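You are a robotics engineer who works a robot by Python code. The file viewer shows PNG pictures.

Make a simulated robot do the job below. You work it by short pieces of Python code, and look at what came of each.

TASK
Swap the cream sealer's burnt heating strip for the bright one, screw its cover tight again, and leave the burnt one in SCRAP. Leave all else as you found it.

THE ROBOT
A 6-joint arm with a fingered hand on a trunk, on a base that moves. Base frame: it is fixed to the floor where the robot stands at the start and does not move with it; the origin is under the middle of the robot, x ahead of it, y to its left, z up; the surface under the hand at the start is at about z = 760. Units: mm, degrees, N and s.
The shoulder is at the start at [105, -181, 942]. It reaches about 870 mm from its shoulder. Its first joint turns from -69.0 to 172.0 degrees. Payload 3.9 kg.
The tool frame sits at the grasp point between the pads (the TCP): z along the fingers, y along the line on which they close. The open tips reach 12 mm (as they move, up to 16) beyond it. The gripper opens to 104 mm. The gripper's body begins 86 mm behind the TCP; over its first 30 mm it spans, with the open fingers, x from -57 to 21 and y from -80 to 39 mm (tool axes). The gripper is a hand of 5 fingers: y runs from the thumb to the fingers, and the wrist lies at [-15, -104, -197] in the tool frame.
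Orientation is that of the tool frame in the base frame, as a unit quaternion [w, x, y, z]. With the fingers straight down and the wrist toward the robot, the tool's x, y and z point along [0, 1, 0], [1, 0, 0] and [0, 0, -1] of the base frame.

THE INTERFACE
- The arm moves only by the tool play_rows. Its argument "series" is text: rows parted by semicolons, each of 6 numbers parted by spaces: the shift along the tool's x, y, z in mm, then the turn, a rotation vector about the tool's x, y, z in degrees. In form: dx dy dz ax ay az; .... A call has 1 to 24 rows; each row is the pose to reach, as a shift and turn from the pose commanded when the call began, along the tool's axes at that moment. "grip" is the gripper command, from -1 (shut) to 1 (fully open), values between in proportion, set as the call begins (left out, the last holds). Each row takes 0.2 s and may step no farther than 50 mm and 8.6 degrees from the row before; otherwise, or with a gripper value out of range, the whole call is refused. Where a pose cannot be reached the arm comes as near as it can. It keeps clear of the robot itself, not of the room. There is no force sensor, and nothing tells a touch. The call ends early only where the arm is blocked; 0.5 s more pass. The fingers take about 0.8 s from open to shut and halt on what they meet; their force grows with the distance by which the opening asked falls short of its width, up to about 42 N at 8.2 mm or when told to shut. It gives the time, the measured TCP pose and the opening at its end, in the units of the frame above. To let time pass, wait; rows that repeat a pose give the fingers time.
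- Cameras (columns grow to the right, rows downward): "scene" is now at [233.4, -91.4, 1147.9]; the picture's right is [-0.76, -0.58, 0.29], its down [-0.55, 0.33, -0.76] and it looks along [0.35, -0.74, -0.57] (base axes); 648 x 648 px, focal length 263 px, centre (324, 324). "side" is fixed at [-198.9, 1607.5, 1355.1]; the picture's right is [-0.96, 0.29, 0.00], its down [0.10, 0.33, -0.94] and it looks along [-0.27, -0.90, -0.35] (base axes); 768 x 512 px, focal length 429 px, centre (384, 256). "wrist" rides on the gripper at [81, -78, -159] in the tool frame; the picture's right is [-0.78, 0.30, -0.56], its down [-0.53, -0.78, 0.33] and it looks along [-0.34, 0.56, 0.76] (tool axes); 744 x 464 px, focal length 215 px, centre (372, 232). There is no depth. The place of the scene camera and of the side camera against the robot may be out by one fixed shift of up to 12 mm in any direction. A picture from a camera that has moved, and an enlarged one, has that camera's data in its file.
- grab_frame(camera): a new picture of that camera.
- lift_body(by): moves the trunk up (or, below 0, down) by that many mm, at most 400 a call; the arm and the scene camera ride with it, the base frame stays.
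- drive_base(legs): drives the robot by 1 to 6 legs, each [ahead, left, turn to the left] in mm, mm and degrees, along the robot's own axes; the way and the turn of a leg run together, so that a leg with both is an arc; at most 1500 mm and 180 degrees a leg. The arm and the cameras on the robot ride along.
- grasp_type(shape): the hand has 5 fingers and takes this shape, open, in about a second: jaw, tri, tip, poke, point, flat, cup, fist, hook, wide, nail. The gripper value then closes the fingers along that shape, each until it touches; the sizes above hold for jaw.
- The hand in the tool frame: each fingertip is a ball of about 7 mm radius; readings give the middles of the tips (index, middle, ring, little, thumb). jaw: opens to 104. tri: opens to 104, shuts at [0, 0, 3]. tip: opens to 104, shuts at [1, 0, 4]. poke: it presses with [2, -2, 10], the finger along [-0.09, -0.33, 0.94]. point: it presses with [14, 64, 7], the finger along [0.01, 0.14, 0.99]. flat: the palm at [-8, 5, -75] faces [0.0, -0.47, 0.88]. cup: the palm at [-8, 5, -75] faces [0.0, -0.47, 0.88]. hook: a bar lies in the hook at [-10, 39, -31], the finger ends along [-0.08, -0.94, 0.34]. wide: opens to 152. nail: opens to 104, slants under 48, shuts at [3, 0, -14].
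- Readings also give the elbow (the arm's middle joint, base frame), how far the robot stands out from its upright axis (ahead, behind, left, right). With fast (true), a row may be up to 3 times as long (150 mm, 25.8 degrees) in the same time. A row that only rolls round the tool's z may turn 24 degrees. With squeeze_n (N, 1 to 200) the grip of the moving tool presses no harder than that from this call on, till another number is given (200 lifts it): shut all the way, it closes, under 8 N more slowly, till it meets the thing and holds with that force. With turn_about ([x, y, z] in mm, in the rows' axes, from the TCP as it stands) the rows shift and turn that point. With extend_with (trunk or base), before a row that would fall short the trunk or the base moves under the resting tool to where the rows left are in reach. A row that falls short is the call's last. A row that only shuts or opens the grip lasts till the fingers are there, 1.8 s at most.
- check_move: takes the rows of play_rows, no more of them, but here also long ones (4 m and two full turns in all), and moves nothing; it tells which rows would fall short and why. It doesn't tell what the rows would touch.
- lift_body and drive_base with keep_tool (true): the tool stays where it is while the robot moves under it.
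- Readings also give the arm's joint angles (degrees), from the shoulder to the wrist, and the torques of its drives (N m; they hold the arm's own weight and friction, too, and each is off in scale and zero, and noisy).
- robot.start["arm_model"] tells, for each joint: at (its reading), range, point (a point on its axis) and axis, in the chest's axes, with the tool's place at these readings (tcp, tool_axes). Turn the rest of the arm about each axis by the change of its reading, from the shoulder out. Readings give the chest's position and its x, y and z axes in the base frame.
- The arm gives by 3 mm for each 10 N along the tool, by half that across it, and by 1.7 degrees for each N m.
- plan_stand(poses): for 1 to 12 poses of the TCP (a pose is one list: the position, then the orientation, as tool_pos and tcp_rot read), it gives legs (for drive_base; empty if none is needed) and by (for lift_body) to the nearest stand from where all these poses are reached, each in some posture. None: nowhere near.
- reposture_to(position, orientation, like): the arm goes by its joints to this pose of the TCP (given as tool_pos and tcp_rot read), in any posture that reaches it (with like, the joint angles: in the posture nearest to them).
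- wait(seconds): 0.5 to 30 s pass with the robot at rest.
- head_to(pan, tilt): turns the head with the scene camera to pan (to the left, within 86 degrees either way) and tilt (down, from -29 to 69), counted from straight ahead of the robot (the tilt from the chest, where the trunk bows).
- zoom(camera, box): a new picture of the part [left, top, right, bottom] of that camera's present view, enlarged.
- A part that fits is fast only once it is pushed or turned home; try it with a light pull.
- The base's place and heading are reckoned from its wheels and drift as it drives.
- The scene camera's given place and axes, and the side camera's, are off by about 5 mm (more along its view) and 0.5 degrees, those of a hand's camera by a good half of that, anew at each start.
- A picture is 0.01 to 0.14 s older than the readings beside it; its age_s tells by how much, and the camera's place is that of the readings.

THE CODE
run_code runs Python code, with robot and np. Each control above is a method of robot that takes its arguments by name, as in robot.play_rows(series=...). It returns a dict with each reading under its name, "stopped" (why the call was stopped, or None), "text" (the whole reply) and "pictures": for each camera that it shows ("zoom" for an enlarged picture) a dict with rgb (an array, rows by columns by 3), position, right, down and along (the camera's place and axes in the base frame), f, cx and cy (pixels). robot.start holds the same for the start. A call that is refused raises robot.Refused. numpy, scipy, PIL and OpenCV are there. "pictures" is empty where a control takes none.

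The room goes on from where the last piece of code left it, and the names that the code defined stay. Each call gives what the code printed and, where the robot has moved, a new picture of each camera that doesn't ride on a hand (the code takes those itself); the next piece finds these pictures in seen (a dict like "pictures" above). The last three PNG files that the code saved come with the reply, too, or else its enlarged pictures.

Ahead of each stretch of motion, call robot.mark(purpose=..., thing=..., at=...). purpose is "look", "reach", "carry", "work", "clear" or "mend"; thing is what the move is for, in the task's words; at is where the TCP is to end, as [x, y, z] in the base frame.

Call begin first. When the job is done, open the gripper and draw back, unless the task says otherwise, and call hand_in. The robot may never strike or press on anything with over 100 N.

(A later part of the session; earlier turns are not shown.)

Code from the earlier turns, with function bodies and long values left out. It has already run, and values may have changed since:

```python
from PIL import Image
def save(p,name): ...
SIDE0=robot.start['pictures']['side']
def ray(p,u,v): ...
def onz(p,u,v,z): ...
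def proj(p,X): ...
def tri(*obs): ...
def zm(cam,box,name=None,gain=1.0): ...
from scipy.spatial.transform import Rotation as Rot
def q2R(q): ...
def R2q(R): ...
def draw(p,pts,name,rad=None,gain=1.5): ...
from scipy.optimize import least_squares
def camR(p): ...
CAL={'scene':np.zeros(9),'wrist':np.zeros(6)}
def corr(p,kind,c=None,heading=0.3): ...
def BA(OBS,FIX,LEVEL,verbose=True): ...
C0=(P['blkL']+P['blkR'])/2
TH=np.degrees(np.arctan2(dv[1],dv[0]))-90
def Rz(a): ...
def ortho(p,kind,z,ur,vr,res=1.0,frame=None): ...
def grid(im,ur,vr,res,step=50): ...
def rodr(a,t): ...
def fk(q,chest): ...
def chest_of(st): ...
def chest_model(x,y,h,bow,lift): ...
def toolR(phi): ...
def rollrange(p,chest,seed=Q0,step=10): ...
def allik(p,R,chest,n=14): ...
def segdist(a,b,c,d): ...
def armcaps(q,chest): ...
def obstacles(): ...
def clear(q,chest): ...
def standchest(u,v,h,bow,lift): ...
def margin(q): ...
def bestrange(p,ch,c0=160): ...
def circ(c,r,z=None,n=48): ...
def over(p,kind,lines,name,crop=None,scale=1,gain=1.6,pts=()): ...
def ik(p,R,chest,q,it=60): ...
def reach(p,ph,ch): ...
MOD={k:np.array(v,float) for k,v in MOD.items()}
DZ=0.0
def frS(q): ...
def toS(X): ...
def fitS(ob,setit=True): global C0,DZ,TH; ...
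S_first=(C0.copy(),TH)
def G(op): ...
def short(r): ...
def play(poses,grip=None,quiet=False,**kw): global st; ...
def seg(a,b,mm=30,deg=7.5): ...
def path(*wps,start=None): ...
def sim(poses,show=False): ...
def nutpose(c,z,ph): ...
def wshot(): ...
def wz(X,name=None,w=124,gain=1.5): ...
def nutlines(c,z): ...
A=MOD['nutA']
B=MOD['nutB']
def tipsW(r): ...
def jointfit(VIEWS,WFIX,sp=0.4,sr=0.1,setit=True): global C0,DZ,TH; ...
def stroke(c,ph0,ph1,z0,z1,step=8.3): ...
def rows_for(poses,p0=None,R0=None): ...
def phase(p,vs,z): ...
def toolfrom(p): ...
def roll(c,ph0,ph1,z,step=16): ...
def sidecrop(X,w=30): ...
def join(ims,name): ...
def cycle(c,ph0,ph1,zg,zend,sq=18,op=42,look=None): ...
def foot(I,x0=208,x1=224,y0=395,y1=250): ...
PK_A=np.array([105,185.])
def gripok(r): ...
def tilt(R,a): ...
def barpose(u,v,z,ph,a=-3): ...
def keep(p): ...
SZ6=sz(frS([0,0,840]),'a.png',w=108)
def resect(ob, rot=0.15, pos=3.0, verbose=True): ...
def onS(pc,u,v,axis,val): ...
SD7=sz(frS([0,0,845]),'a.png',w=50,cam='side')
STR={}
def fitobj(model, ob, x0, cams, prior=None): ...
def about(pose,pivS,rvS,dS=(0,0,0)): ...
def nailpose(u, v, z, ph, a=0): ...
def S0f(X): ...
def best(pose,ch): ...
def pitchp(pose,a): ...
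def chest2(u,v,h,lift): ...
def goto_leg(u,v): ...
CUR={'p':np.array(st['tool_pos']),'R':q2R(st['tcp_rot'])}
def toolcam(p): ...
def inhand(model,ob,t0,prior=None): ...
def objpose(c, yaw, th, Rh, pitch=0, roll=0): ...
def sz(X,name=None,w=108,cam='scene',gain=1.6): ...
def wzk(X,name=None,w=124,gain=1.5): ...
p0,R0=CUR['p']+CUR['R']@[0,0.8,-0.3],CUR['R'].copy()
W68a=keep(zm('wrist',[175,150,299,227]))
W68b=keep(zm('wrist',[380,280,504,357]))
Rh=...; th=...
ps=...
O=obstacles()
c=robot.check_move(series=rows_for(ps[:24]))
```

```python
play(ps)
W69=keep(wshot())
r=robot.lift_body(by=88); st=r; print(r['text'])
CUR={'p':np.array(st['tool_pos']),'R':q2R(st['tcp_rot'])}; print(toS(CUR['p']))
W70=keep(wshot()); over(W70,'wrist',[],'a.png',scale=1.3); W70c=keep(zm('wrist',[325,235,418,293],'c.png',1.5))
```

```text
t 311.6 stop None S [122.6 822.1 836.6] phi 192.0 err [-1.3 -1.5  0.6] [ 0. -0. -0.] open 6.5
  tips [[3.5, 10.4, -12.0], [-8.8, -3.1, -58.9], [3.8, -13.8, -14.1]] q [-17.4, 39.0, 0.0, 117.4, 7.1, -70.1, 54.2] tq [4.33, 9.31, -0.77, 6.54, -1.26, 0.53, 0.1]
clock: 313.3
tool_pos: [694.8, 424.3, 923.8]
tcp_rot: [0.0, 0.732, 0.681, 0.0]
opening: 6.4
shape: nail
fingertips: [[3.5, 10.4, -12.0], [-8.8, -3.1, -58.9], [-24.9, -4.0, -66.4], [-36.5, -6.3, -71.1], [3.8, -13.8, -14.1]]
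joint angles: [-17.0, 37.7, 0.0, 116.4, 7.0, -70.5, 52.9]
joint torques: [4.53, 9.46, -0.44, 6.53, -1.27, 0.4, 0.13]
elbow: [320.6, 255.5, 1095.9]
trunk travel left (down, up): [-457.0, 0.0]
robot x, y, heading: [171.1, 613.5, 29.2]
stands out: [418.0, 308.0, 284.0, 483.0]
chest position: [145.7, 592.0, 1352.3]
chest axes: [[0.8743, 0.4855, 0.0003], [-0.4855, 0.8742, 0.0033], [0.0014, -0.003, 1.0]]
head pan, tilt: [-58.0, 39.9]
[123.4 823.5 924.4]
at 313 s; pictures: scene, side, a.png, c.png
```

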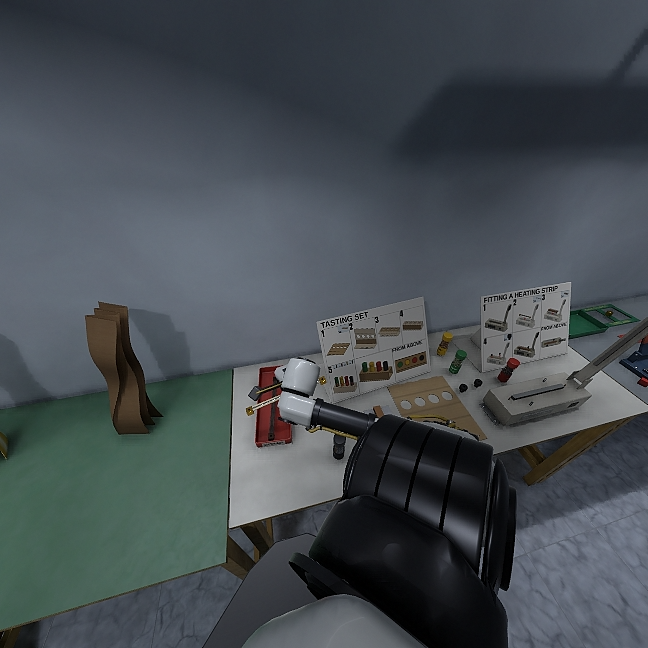

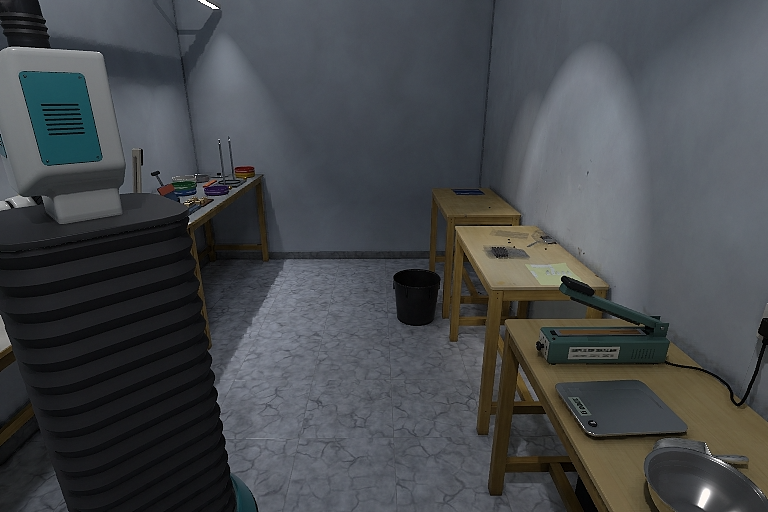

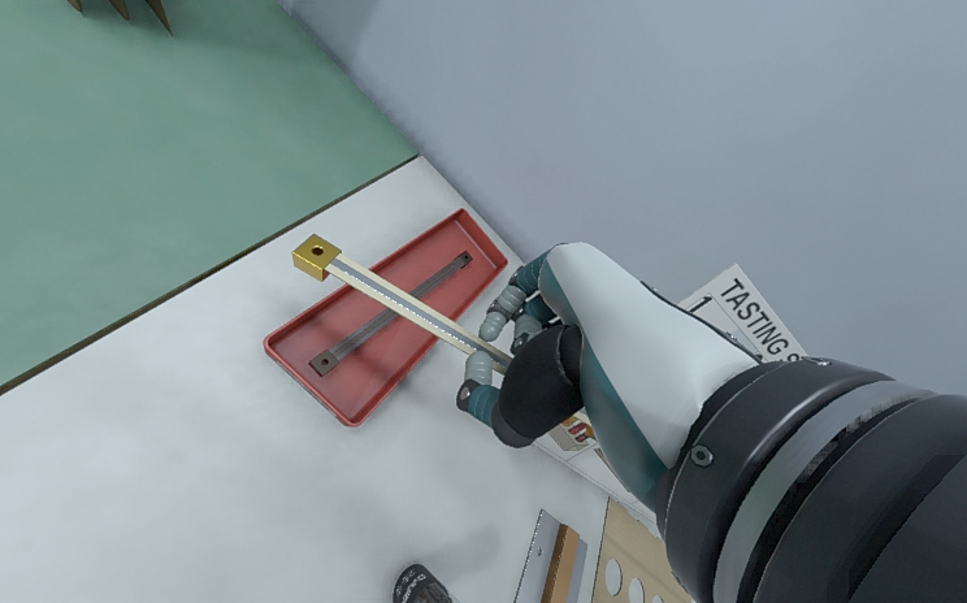

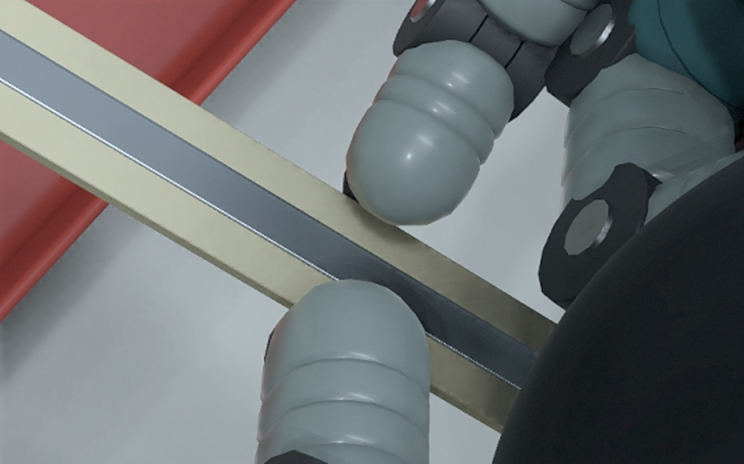

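```python
x,y,h=st['robot x, y, heading']; d=frS([-490,387,0])-[x,y,0]; print(d)
r=robot.drive_base(legs=[[0,0,-h],[float(d[0]),float(d[1]),0]]); st=r; print(r['text'])
CUR={'p':np.array(st['tool_pos']),'R':q2R(st['tcp_rot'])}; print(toS(CUR['p']))
W71=keep(wshot()); over(W71,'wrist',[],'a.png',scale=1.5,pts=[frS(MOD[k]) for k in ('pinL','pinR','studA','studB','bedNL')]); W71c=keep(zm('wrist',[325,235,418,293],'c.png',1.5))
```

```text
[-186.3 -439.7   -0.6]
clock: 318.9
tool_pos: [343.1, -253.4, 926.1]
tcp_rot: [0.0, 0.881, 0.473, 0.001]
opening: 6.5
shape: nail
fingertips: [[3.5, 10.4, -12.0], [-8.8, -3.1, -58.9], [-24.9, -4.0, -66.4], [-36.5, -6.3, -71.1], [3.2, -14.5, -15.1]]
joint angles: [-17.0, 37.7, 0.0, 116.8, 6.9, -70.9, 53.0]
joint torques: [5.17, 9.38, -0.54, 6.57, -1.29, 0.58, 0.08]
elbow: [-60.4, -217.8, 1095.7]
trunk travel left (down, up): [-456.0, 1.0]
robot x, y, heading: [-21.7, 164.6, -0.5]
stands out: [417.0, 310.0, 289.0, 483.0]
chest position: [-53.4, 161.3, 1351.7]
chest axes: [[1.0, -0.0052, 0.0008], [0.0052, 1.0, 0.0047], [-0.0009, -0.0047, 1.0]]
head pan, tilt: [-58.0, 39.9]
[-27.8  75.1 926.7]
at 319 s; pictures: scene, side, a.png, c.png
```

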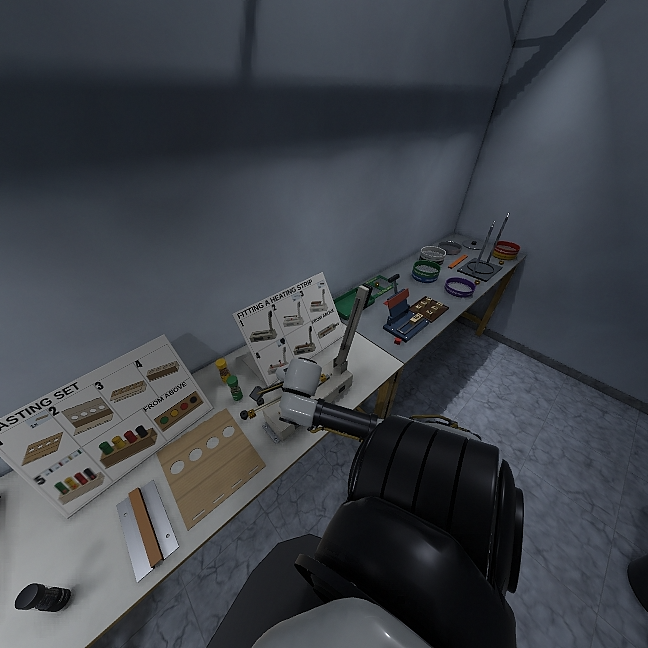

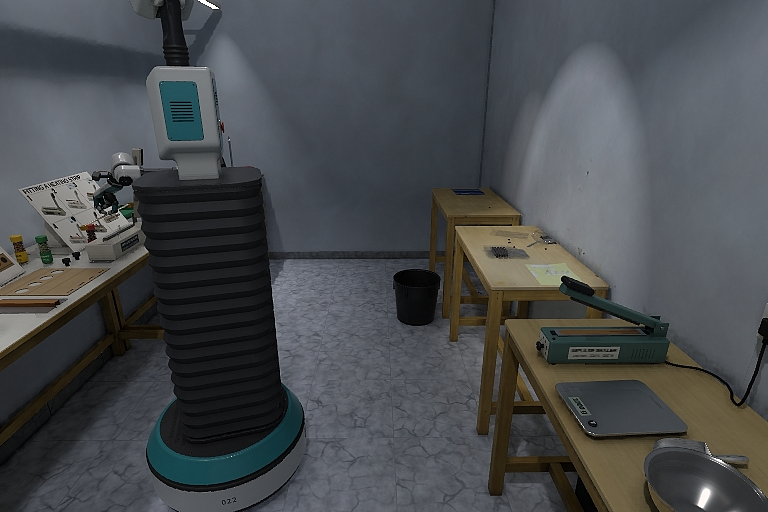

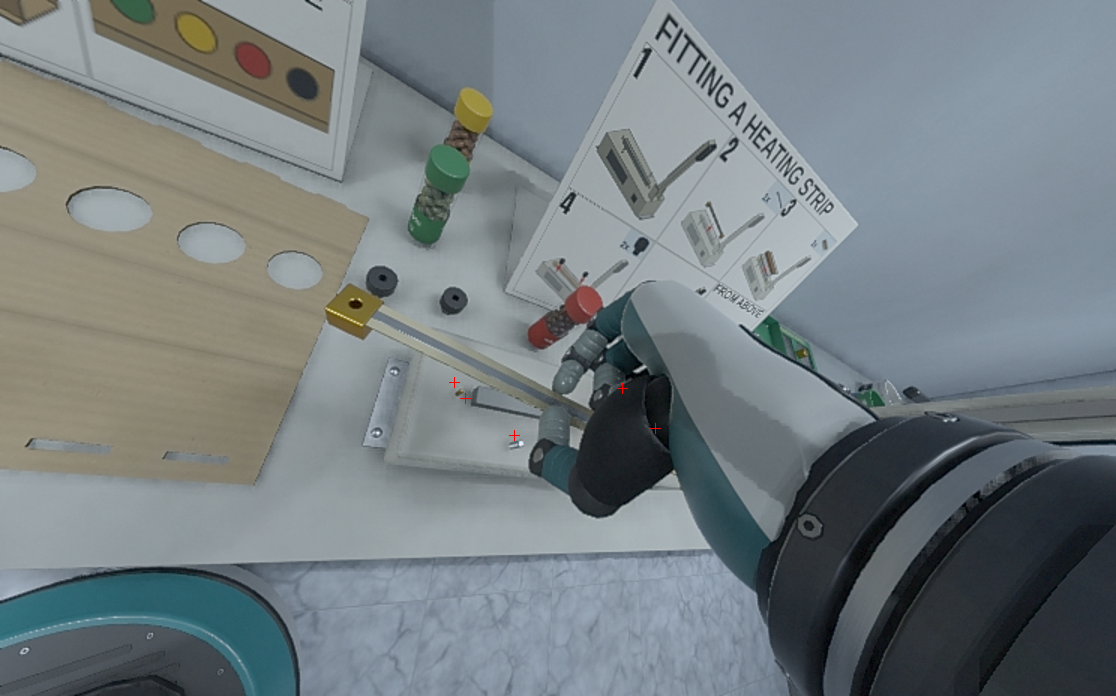

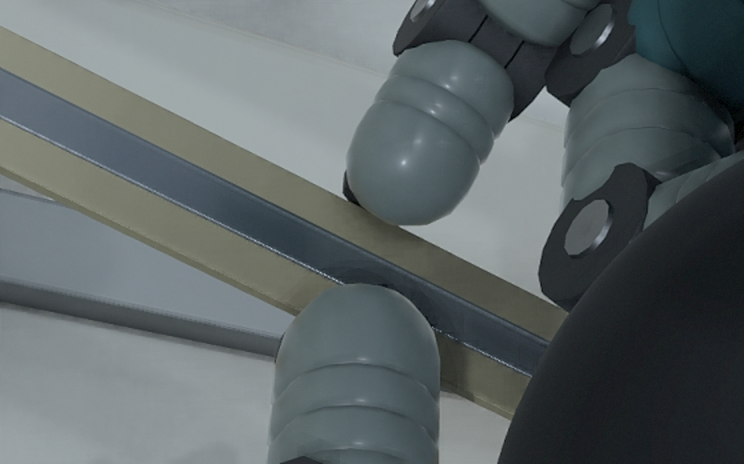

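```python
W71a=keep(zm('wrist',[240,235,364,312],'a.png',1.5)); W71b=keep(zm('wrist',[180,125,304,232],'b.png',1.5)); W71d=keep(zm('wrist',[110,270,234,347]))
SZ11=sz(frS([0,-110,850]),'c.png',w=108)
print(W71b['f'],W71b['rgb'].shape)
```

```text
931.7 (464, 744, 3)
at 319 s; pictures: a.png, b.png, c.png
```

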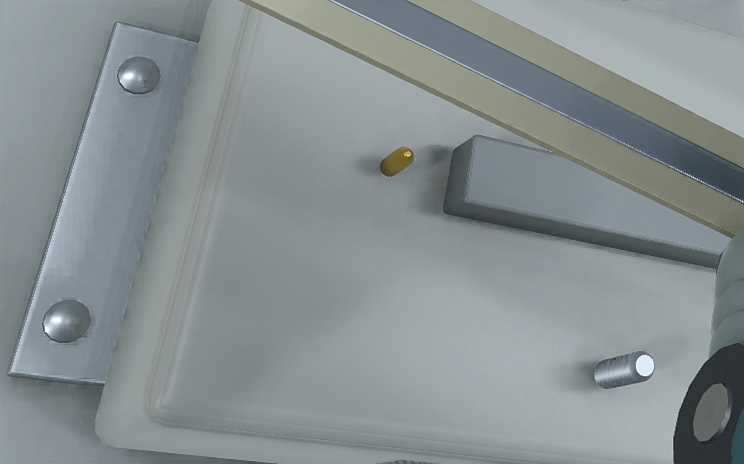

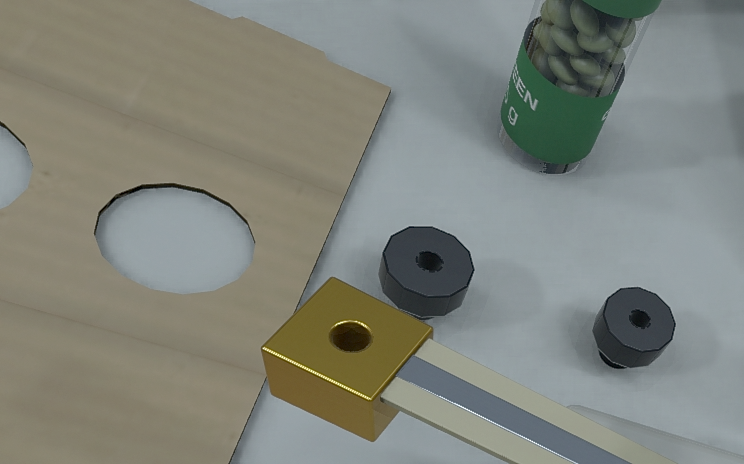

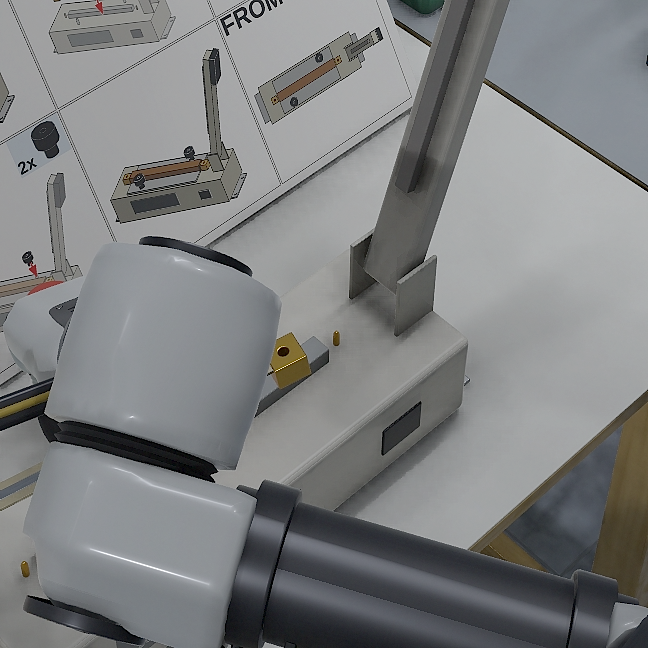

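```python
def headline(p,a,b,z):
    c=corr(p,'scene'); Xa=onz(c,*a,z+DZ); Xb=onz(c,*b,z+DZ); d=Xa-Xb; return (Xa+Xb)/2,np.degrees(np.arctan2(d[1],d[0]))-90,np.linalg.norm(d)
SZ6['heading']=0.0
m6=headline(SZ6,(152,435),(461,213),846.8); print('stand 1 head',m6,'wrist',C0,TH)
m11=headline(SZ11,(25,563),(336,333),843.6); print('now head',m11,'->',m11[0]-m6[0]+np.array([C0[0],C0[1],0]),m11[1]-m6[1]+TH)
MOD.update(flatFR=np.array([183.9,218.4,763.3]),flatNR=np.array([-73.6,219.2,763.3]),cardBL=np.array([165.9,60.1,763.3]))
OB3=[('pinL',W71a,'wrist',408,154),('studA',W71a,'wrist',645,366),('bedNL',W71a,'wrist',443,212),('pinLfoot',W71a,'wrist',391,166),([-33,60,833],W71a,'wrist',608,375),('flatFR',W71b,'wrist',392,88)]
x=fitS(OB3+[('flatNR',W71,'wrist',255/1.5,485/1.5),('cardBL',W71,'wrist',506/1.5,291/1.5)],setit=False)
```

```text
stand 1 head (array([ 351.8, -332.1,  846.2]), np.float64(-15.885963641687937), np.float64(224.92378861476476)) wrist [ 349.1 -333.3    0. ] -16.005022177917034
now head (array([ 344.2, -334.6,  843. ]), np.float64(-16.29643005975521), np.float64(222.69183016061115)) -> [ 341.5 -335.8   -3.2] -16.415488595984307
fit [341.64, -337.51, 0.48, -16.36] change [-7.44, -4.24, 1.11, -0.35] res [0.1, -0.1, -1.3, -0.2, 4.6, 4.2, -0.4, 0.2, -0.5, -1.0, 0.1, -1.3, 0.2, -0.1, -0.3, -2.1]
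at 319 s; pictures: none, as the robot has not moved
```

```python
C0=np.array([341.6,-337.0,0]);TH=-16.38;DZ=-0.2
th,Rh=inhand(STR,[('hL',W71b,350,337),('LFO',W71b,333,277),('LFI',W71b,433,329),('LNI',W71b,372,402),('LNO',W71b,262,348),('LNOb',W71b,270,393),('LNIb',W71b,372,441)],[2.3,-2.6,3.4],prior=np.array([0.5,0.5,0.4,5,10,10]))
ps=path(objpose([-8,30,900],-6,th,Rh)+(18,4),objpose([0,0,878],0,th,Rh)+(14,3),objpose([0,0,862],0,th,Rh)+(8,3)); sim(ps)
play(ps)
W72=keep(wshot()); W72a=keep(zm('wrist',[175,165,299,242],'a.png',1.5)); W72b=keep(zm('wrist',[220,225,344,302])); W72c=keep(zm('wrist',[380,285,504,362],'b.png',1.5))
SD30=sz(frS([0,0,855]),'c.png',w=55,cam='side')
```

```text
in hand [1.21, -2.49, 3.48, 3.92, -9.58, -0.31] res px [0.2, 0.4, -0.0, 0.7, 0.9, -0.2, -1.4, -1.0, -1.2, -0.1, 0.2, -0.4, 0.8, 0.2]
clear (np.float64(79.69822112997537), 'hand', 'lever') margin 30 end q [-23.7  54.1   0.   94.4  39.9 -28.2  32.4]
t 321.1 stop None S [  4.3   0.  863.6] phi 179.3 err [ 2.5  1.2 -1.8] [-0.3 -0.1  0. ] open 6.5
  tips [[3.5, 10.4, -12.0], [-8.8, -3.1, -58.9], [3.2, -14.5, -15.1]] q [-24.7, 54.2, 0.0, 95.0, 37.7, -27.5, 34.5] tq [4.45, 12.54, -0.42, 4.09, -1.04, 0.9, 0.04]
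at 321 s; pictures: scene, side, a.png, b.png, c.png
```

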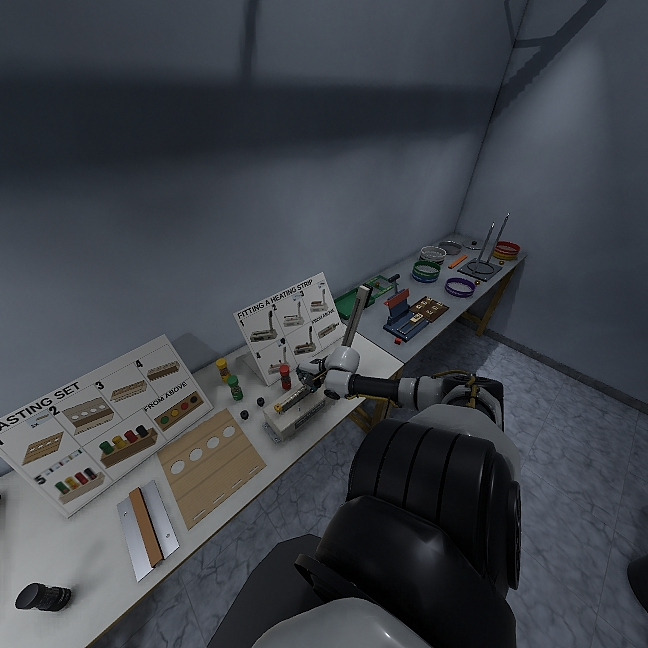

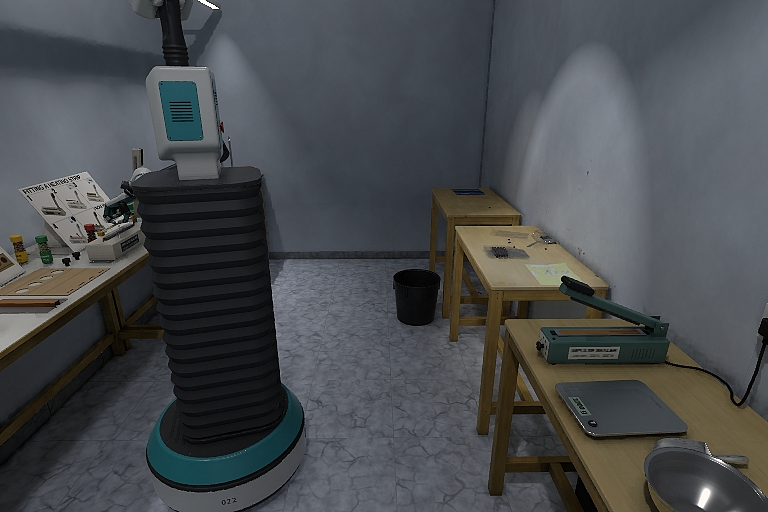

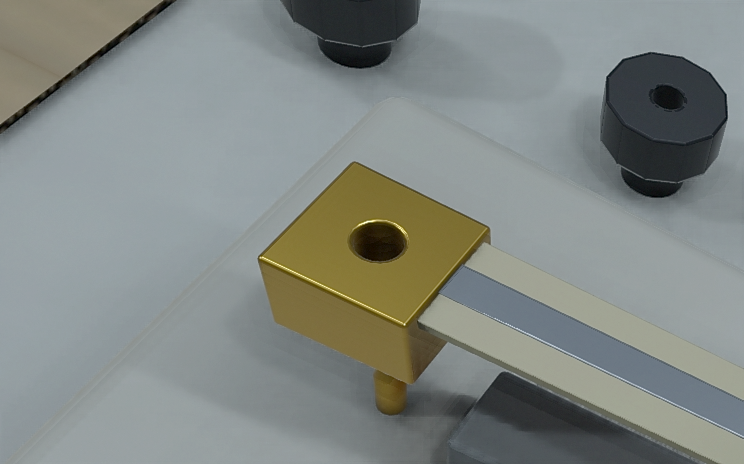

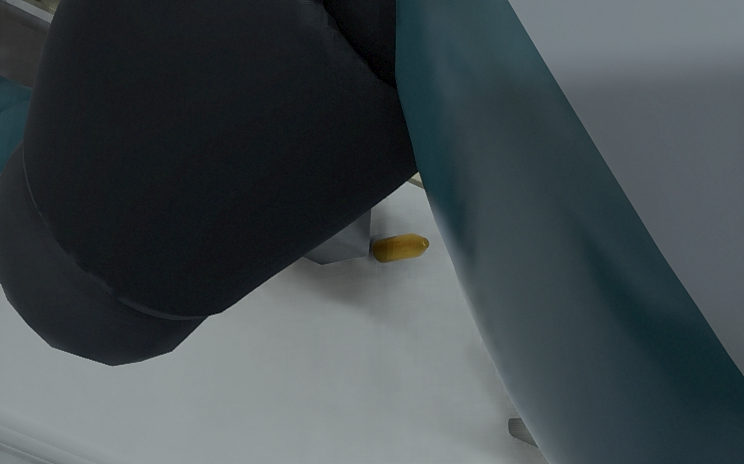

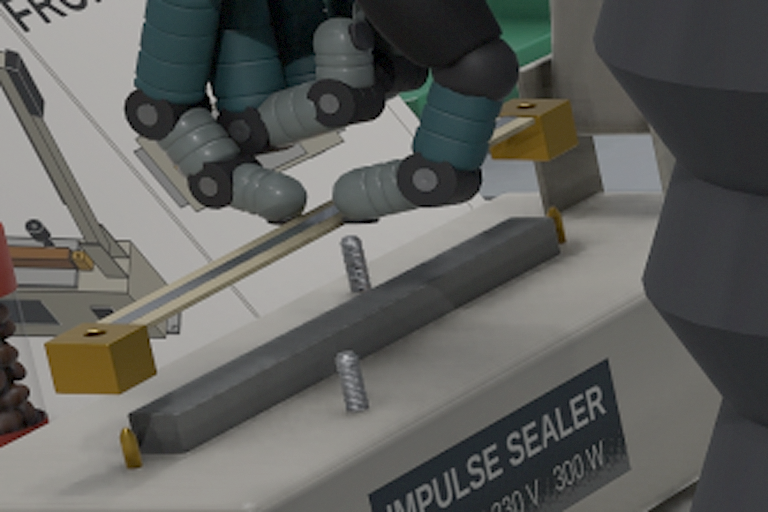

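```python
over(W72b,'wrist',[],'a.png',pts=[frS(MOD['studA']),frS(MOD['bedNL'])])
# side camera in the sealer's frame
def sideS(p,x):
    R=Rz(-S_first[1])@camR(p); U,_,V=np.linalg.svd(R); R=U@V@Rot.from_rotvec(np.radians(x[3:])).as_matrix()
    pos=S0f(p['position'])+x[:3]; R=Rz(TH)@R
    q=dict(p); q.update(position=frS(pos),right=R[:,0],down=R[:,1],along=R[:,2]); return q
SOB=[('pinL',SD30,126,430),('pinLfoot',SD30,133,464),('pinR',SD30,554,209),([0,-112,833],SD30,561,240),('studA',SD30,347,353),([-33,60,833],SD30,358,408),('studB',SD30,351,237),('bedNL',SD30,184,452),('bedNR',SD30,560,254),
 ('blkL',SD7,117,387),('blkR',SD7,591,143),('blkL2',SD7,131,403),('blkL1',SD7,63,400),('studA',SD7,365,319),('studB',SD7,371,189)]
def rs(x): return np.concatenate([np.concatenate([proj(sideS(p,x),frS(MOD[n] if isinstance(n,str) else n))-[u,v] for n,p,u,v in SOB])/1.5,x/[10,10,10,.5,.5,.5]])
XS=least_squares(rs,np.zeros(6),loss='soft_l1').x; print(np.round(XS,2),(rs(XS)[:-6]*1.5).round(1).tolist(),SD30['position'],SIDE0['position'])
```

```text
[ -0.3 -13.    6.8  -0.   -0.1  -0.2] [-0.4, -1.3, 1.1, 0.7, -0.5, -1.2, -0.8, 0.2, -0.9, 1.5, -0.2, -0.4, -0.3, 0.6, 4.8, -2.0, 2.0, -2.1, -0.0, 2.5, 1.6, 2.5, 1.4, -3.0, -2.3, 0.0, -0.5, 0.3, -1.3, 0.5] [-198.8 1607.5 1355.1] [-198.9 1607.5 1355.1]
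at 321 s; pictures: a.png
```

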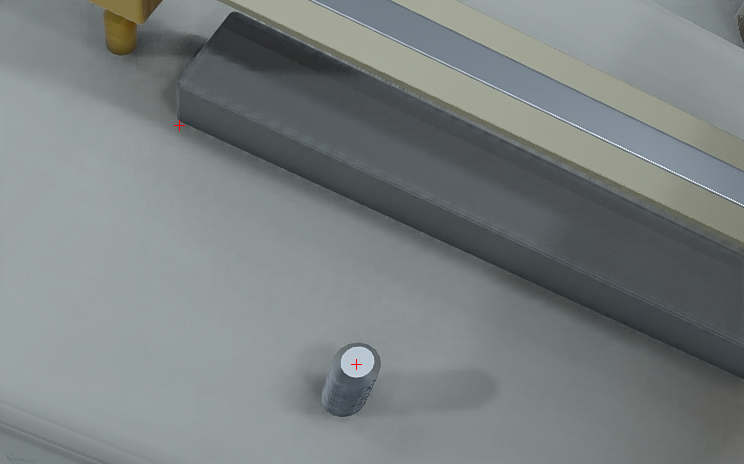

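```python
x=resect([('pinLfoot',W72a,391,403),('studA',W72b,357,361),('bedNL',W72b,179,121),('pinR',W72c,426,243),([0,-112,833],W72c,381,250),('cheekNfoot',W72c,509,426)],rot=0.25)
cams={id(p):corr(p,'wrist',CAL['wrist']+x) for p in (W72a,W72b,W72c)}; cams[id(SD30)]=sideS(SD30,XS)
def rep(t,R): print('holes L',R@[0,112,0]+t,'R',R@[0,-112,0]+t)
t,R=fitobj(STR,[('hL',W72a,378,241),('LFO',W72a,354,162),('LFI',W72a,490,229),('LNI',W72a,405,326),('LNO',W72a,258,258),('LNOb',W72a,275,322),('LNIb',W72a,412,384),
 ('hL',SD30,94,332),('LFO',SD30,46,343),('LNO',SD30,108,345),('LNI',SD30,147,324),('LNOb',SD30,119,394),('LFOb',SD30,54,393),('hR',SD30,526,105),('RNO',SD30,571,99),('RNI',SD30,536,114),('RNIb',SD30,544,161),('RNOb',SD30,578,145)],[0,0,862,0,0,0],cams); rep(t,R)
```

```text
resect [-0.0, 1.3, 1.04, 0.09, -0.09, 0.27] res px [0.3, -1.9, 0.1, 0.4, -0.2, 1.2, -0.6, -1.1, 2.5, 0.1, -1.3, 0.7]
pose [1.59, 0.97, 860.11, -1.42, -0.78, 0.05] res px [0.1, 0.5, 0.2, -1.5, 2.2, -1.4, 1.4, 1.8, -1.1, 0.2, -2.4, -3.2, 0.2, -1.3, 1.7, 3.7, -1.8, 2.4, 1.5, 1.2, 0.6, 1.7, 1.6, -1.3, 1.6, -1.0, -0.7, 1.9, -2.3, 0.4, 2.7, 1.6, 3.4, -3.5, -0.7, -3.9]
holes L [  1.5 112.9 857.3] R [   1.7 -111.   862.9]
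at 321 s; pictures: none, as the robot has not moved
```

```python
def cur(): return (CUR['p'].copy(),CUR['R'].copy())
robot.mark(purpose='carry',thing='bright heating strip: onto its pins',at=[float(x) for x in CUR['p']+[0,0,-26]])
play(path(about(cur(),[0,0,860],[0,0,0],[-1.5,-0.8,-10.5])+(3.5,)))
def shots():
    global WA,WB,WC,SD
    WA=keep(zm('wrist',[175,165,299,242],'a.png',1.5)); WB=keep(zm('wrist',[220,225,344,302])); WC=keep(zm('wrist',[380,285,504,362]))
    join([over(WB,'wrist',[],None),over(WC,'wrist',[],None)],'b.png')
    SD=zm('side',[int(SD30_box[0]),int(SD30_box[1]),int(SD30_box[0])+55,int(SD30_box[1])+37],'c.png',1.6)
k=SD30['f']/429.0; SD30_box=(round(384-SD30['cx']/k),round(256-SD30['cy']/k)); print(SD30_box,384-SD30['cx']/k,256-SD30['cy']/k)
shots(); print(SD['cx'],SD30['cx'],SD['cy'],SD30['cy'])
```

```text
t 322.1 stop None S [  2.7  -1.8 852.6] phi 179.3 err [ 2.1  0.2 -2.3] [-0.3 -0.1  0. ] open 6.5
  tips [[3.5, 10.4, -12.0], [-8.8, -3.1, -58.9], [3.2, -14.5, -15.1]] q [-23.4, 52.2, 0.0, 93.4, 38.6, -27.5, 31.4] tq [4.77, 12.42, -0.66, 3.99, -0.93, 0.74, 0.02]
(94, 208) 93.65783132530123 207.9855421686747
4016.4 4016.4 664.2 664.2
at 322 s; pictures: scene, side, a.png, b.png, c.png
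```

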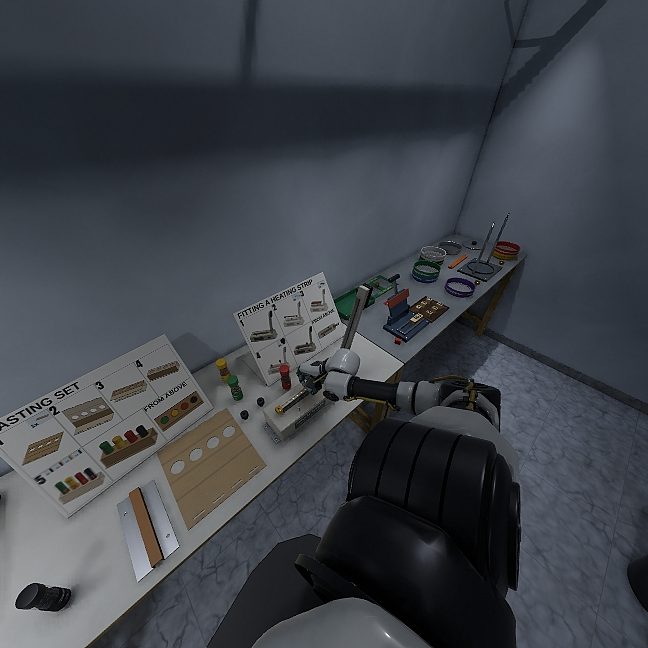

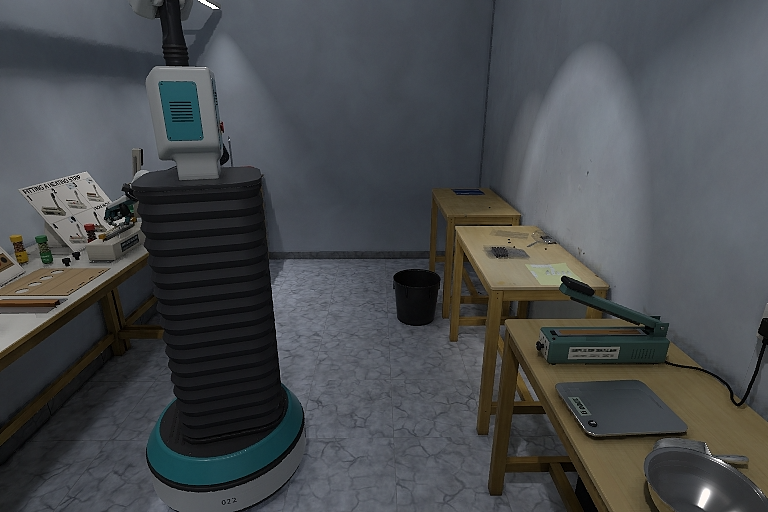

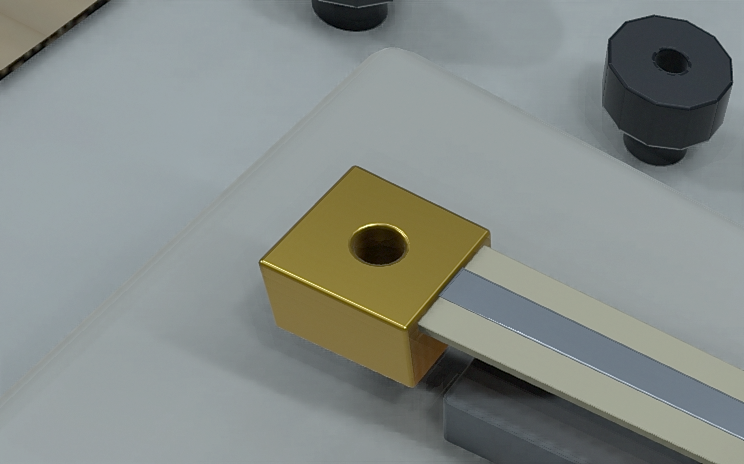

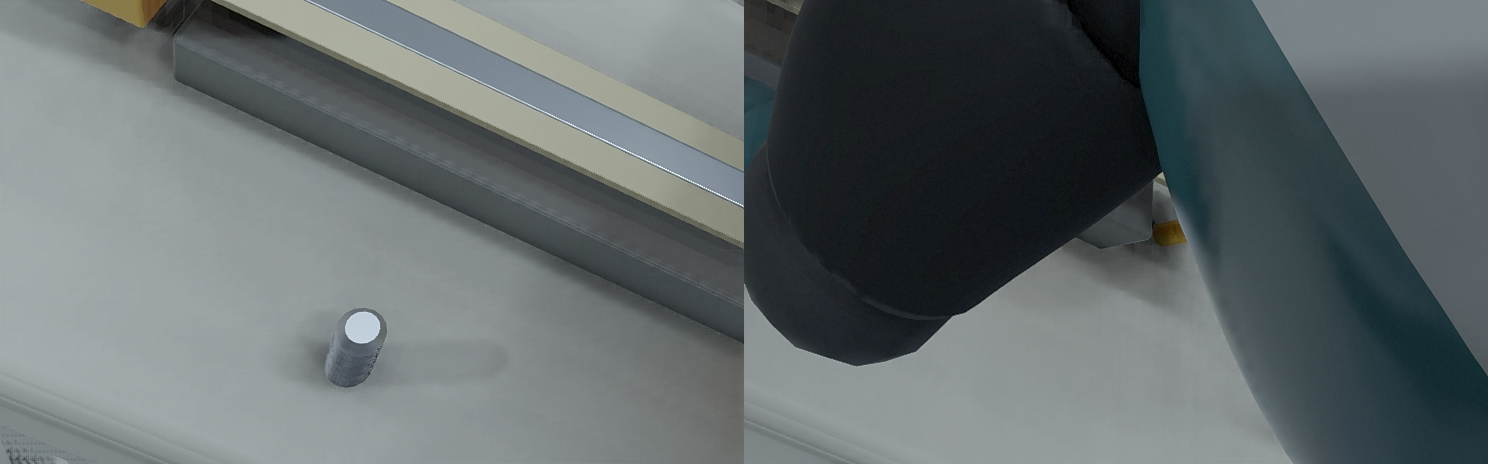

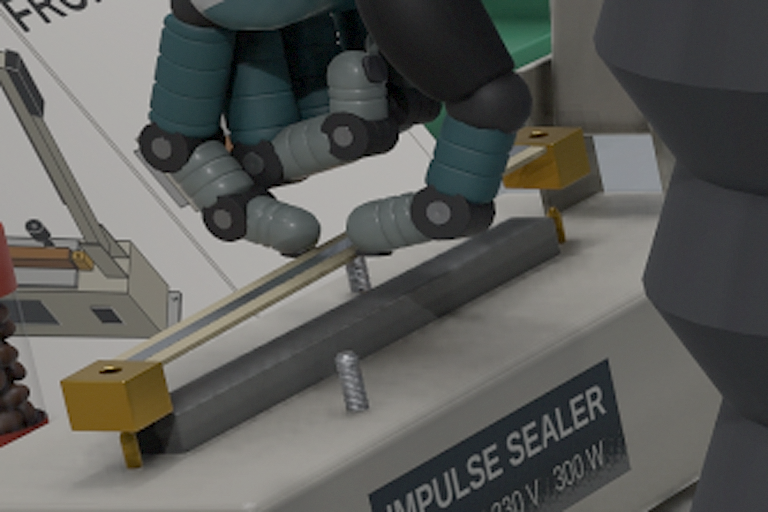

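```python
x=resect([('studA',WB,362,326),('bedNL',WB,175,78),([-33,60,833],WB,347,368),([0,-112,833],WC,1163-744,234),([7.5,-98.9,833],WC,1151-744,239)][:4],rot=0.25)
cams={id(p):corr(p,'wrist',CAL['wrist']+x) for p in (WA,WB,WC)}; cams[id(SD)]=sideS(SD,XS)
t,R=fitobj(STR,[('hL',WA,379,244),('LFO',WA,355,166),('LFI',WA,491,232),('LNI',WA,406,329),('LNO',WA,259,262),('LNOb',WA,277,326),('LNIb',WA,413,388),
 ('hL',SD,110,370),('LFO',SD,61,380),('LNO',SD,123,382),('LNI',SD,163,361),('LNOb',SD,133,432),('LFOb',SD,70,431),('hR',SD,538,134),('RNO',SD,583,128),('RNI',SD,549,142),('RNIb',SD,556,189),('RNOb',SD,590,173)],[0,0,850,0,0,0],cams); rep(t,R)
```

```text
resect [-0.39, -0.06, 1.47, -0.06, 0.09, -0.03] res px [-0.1, 0.4, -0.8, 1.3, 0.8, -5.0, 0.1, 0.4]
pose [0.49, -0.44, 849.57, -1.87, -0.75, 0.02] res px [0.1, 0.8, 0.2, -2.1, 2.1, -1.4, 1.4, 2.1, -1.1, -0.2, -3.1, -3.7, 0.5, -2.1, 1.6, 3.6, -0.6, 3.6, 2.4, 2.4, 0.2, 2.1, 3.7, -1.5, 1.9, -1.2, -0.5, 1.8, -2.3, 0.0, 1.9, 2.8, 3.7, -2.5, -0.6, -3.6]
holes L [  0.5 111.5 845.9] R [   0.5 -112.4  853.2]
at 322 s; pictures: none, as the robot has not moved
```

```python
p0=cur()
play(path(about(p0,[0,0,850],[0.6,0,0],[-0.4,0.4,-7.5])+(2.5,),about(p0,[0,0,850],[1.7,0,0],[-0.4,0.4,-14.3])+(2.3,)))
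shots()
```

```text
t 324.5 stop None S [  1.1  -1.6 838.5] phi 179.5 err [ 0.9  0.5 -2. ] [ 0.3 -0.5 -0.1] open 6.5
  tips [[3.5, 10.4, -12.0], [-8.8, -3.1, -58.9], [3.2, -14.5, -15.1]] q [-21.3, 50.0, 0.0, 90.6, 43.3, -27.3, 25.1] tq [4.69, 13.16, -0.56, 4.55, -0.93, 0.8, 0.09]
at 325 s; pictures: scene, side, a.png, b.png, c.png
```

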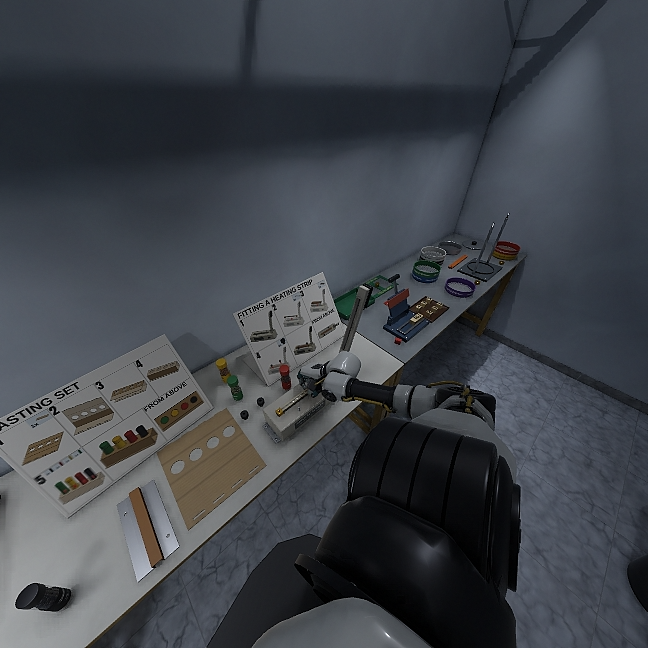

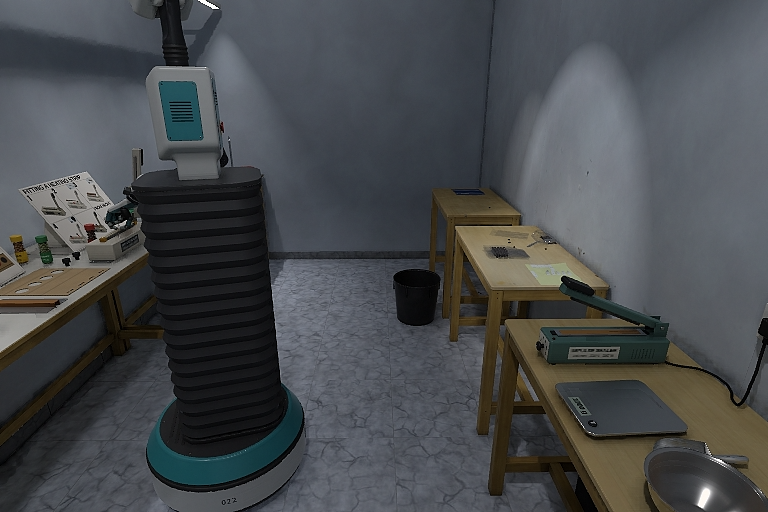

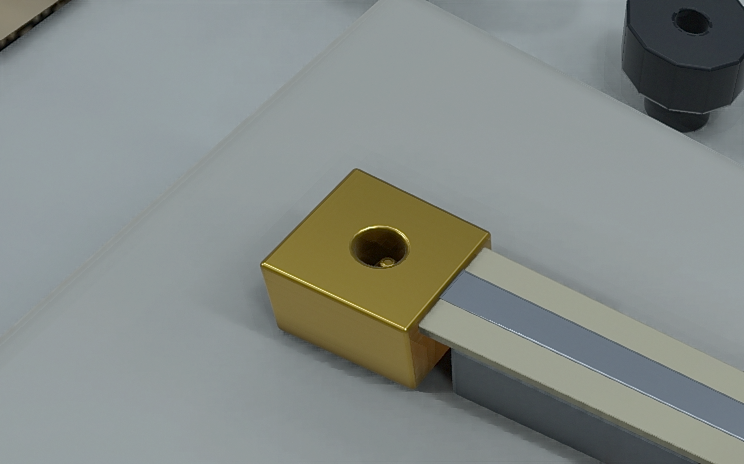

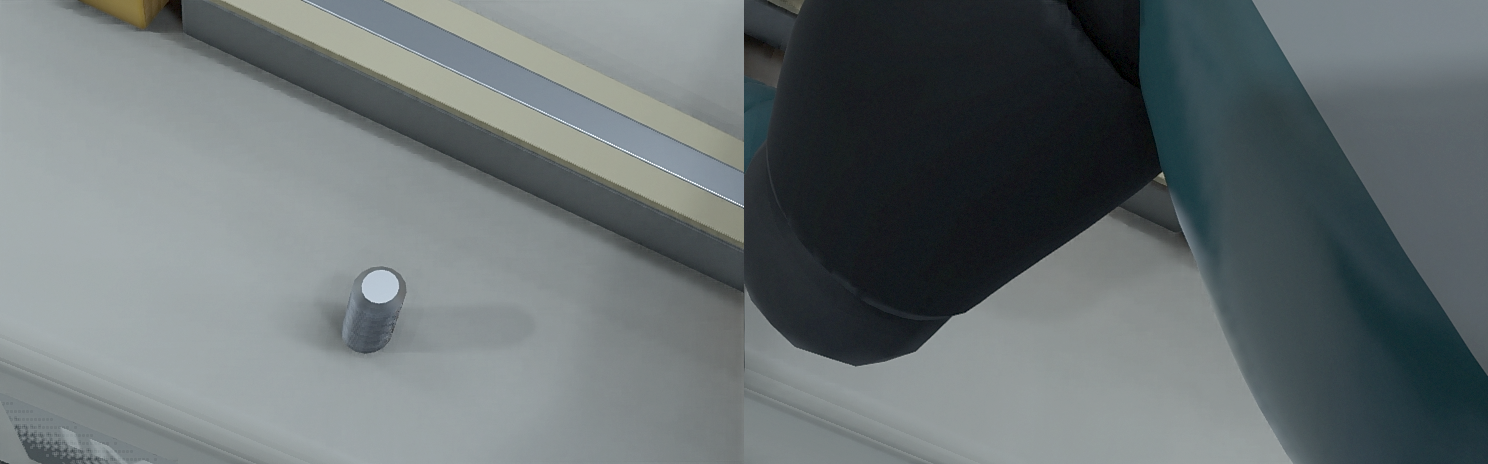

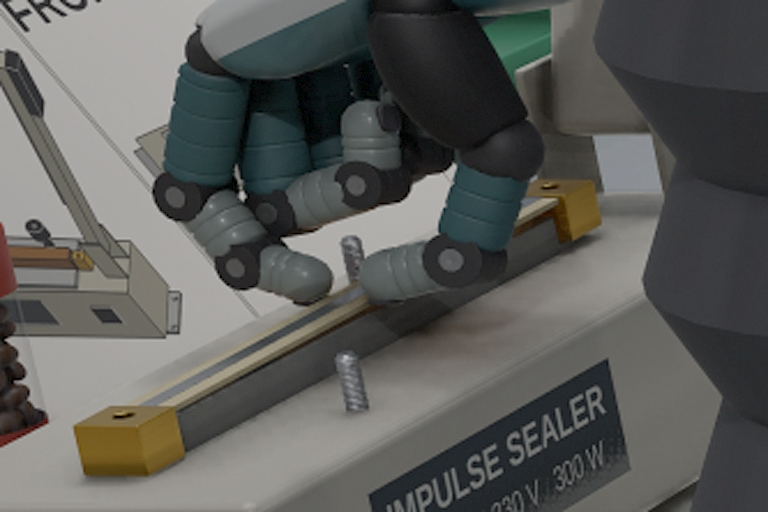

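```python
import inspect
print(st['tool_pos'], toS(np.array(st['tool_pos'])), toS(CUR['p']))
print(list(MOD.keys()))
```

```text
[342.2, -338.8, 838.3] [  1.1  -1.6 838.5] [  0.3  -2.3 840.5]
['blkL', 'blkR', 'nutA', 'nutB', 'covFL', 'covNL', 'covFR', 'covNR', 'barFL', 'barNL', 'barFR', 'barNR', 'blkL1', 'blkL2', 'blkL3', 'blkL4', 'studA', 'studB', 'bedNL', 'bedNR', 'cheekNfoot', 'pinL', 'pinR', 'pinLfoot', 'flatFR', 'flatNR', 'cardBL']
at 325 s; pictures: none, as the robot has not moved
```

```python
for k,v in MOD.items(): print(k,np.round(v,1).tolist())
print(STR)
W=wshot(); Image.fromarray((255*(np.asarray(W['rgb'])/255)**(1/1.5)).astype(np.uint8)).resize((1488,928),Image.BICUBIC).save('a.png')
pL=wz(frS([0,112,846]),None); pR=wz(frS([0,-112,846]),None)
join([over(pL,'wrist',[],None),over(pR,'wrist',[],None)],'b.png')
SDx=sz(frS([0,0,846]),'c.png',w=126,cam='side')
```

```text
blkL [0.0, 112.0, 846.8]
blkR [0.0, -112.0, 846.8]
nutA [-33.0, 60.0, 864.4]
nutB [33.0, -60.0, 864.4]
covFL [45.8, 99.6, 835.9]
covNL [-45.8, 99.6, 835.9]
covFR [45.8, -99.6, 835.9]
covNR [-45.8, -99.6, 835.9]
barFL [11.8, 99.6, 849.0]
barNL [-11.8, 99.6, 849.0]
barFR [11.8, -99.6, 849.0]
barNR [-11.8, -99.6, 849.0]
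blkL1 [8.9, 120.5, 846.8]
blkL2 [-8.9, 120.5, 846.8]
blkL3 [-8.9, 102.7, 846.8]
blkL4 [8.9, 102.7, 846.8]
studA [-33.0, 60.0, 849.0]
studB [33.0, -60.0, 849.0]
bedNL [-7.5, 98.9, 833.0]
bedNR [-7.5, -98.9, 833.0]
cheekNfoot [-20.3, -140.5, 833.5]
pinL [0.0, 112.0, 843.6]
pinR [0.0, -112.0, 843.6]
pinLfoot [0.0, 112.0, 833.0]
flatFR [183.9, 218.4, 763.3]
flatNR [-73.6, 219.2, 763.3]
cardBL [165.9, 60.1, 763.3]
{'hL': array([  0. , 112. ,  13.8]), 'LFO': array([  8.9, 120.7,  13.8]), 'LFOb': array([  8.9, 120.7,   0.2]), 'LNO': array([ -8.9, 120.7,  13.8]), 'LNOb': array([ -8.9, 120.7,   0.2]), 'LNI': array([ -8.9, 102.9,  13.8]), 'LNIb': array([ -8.9, 102.9,   0.2]), 'LFI': array([  8.9, 102.9,  13.8]), 'LFIb': array([  8.9, 102.9,   0.2]), 'hR': array([   0. , -112. ,   13.8]), 'RFO': array([   8.9, -120.7,   13.8]), 'RFOb': array([   8.9, -120.7,    0.2]), 'RNO': array([  -8.9, -120.7,   13.8]), 'RNOb': array([  -8.9, -120.7,    0.2]), 'RNI': array([  -8.9, -102.9,   13.8]), 'RNIb': array([  -8.9, -102.9,    0.2]), 'RFI': array([   8.9, -102.9,   13.8]), 'RFIb': array([   8.9, -102.9,    0.2])}
at 325 s; pictures: a.png, b.png, c.png
```

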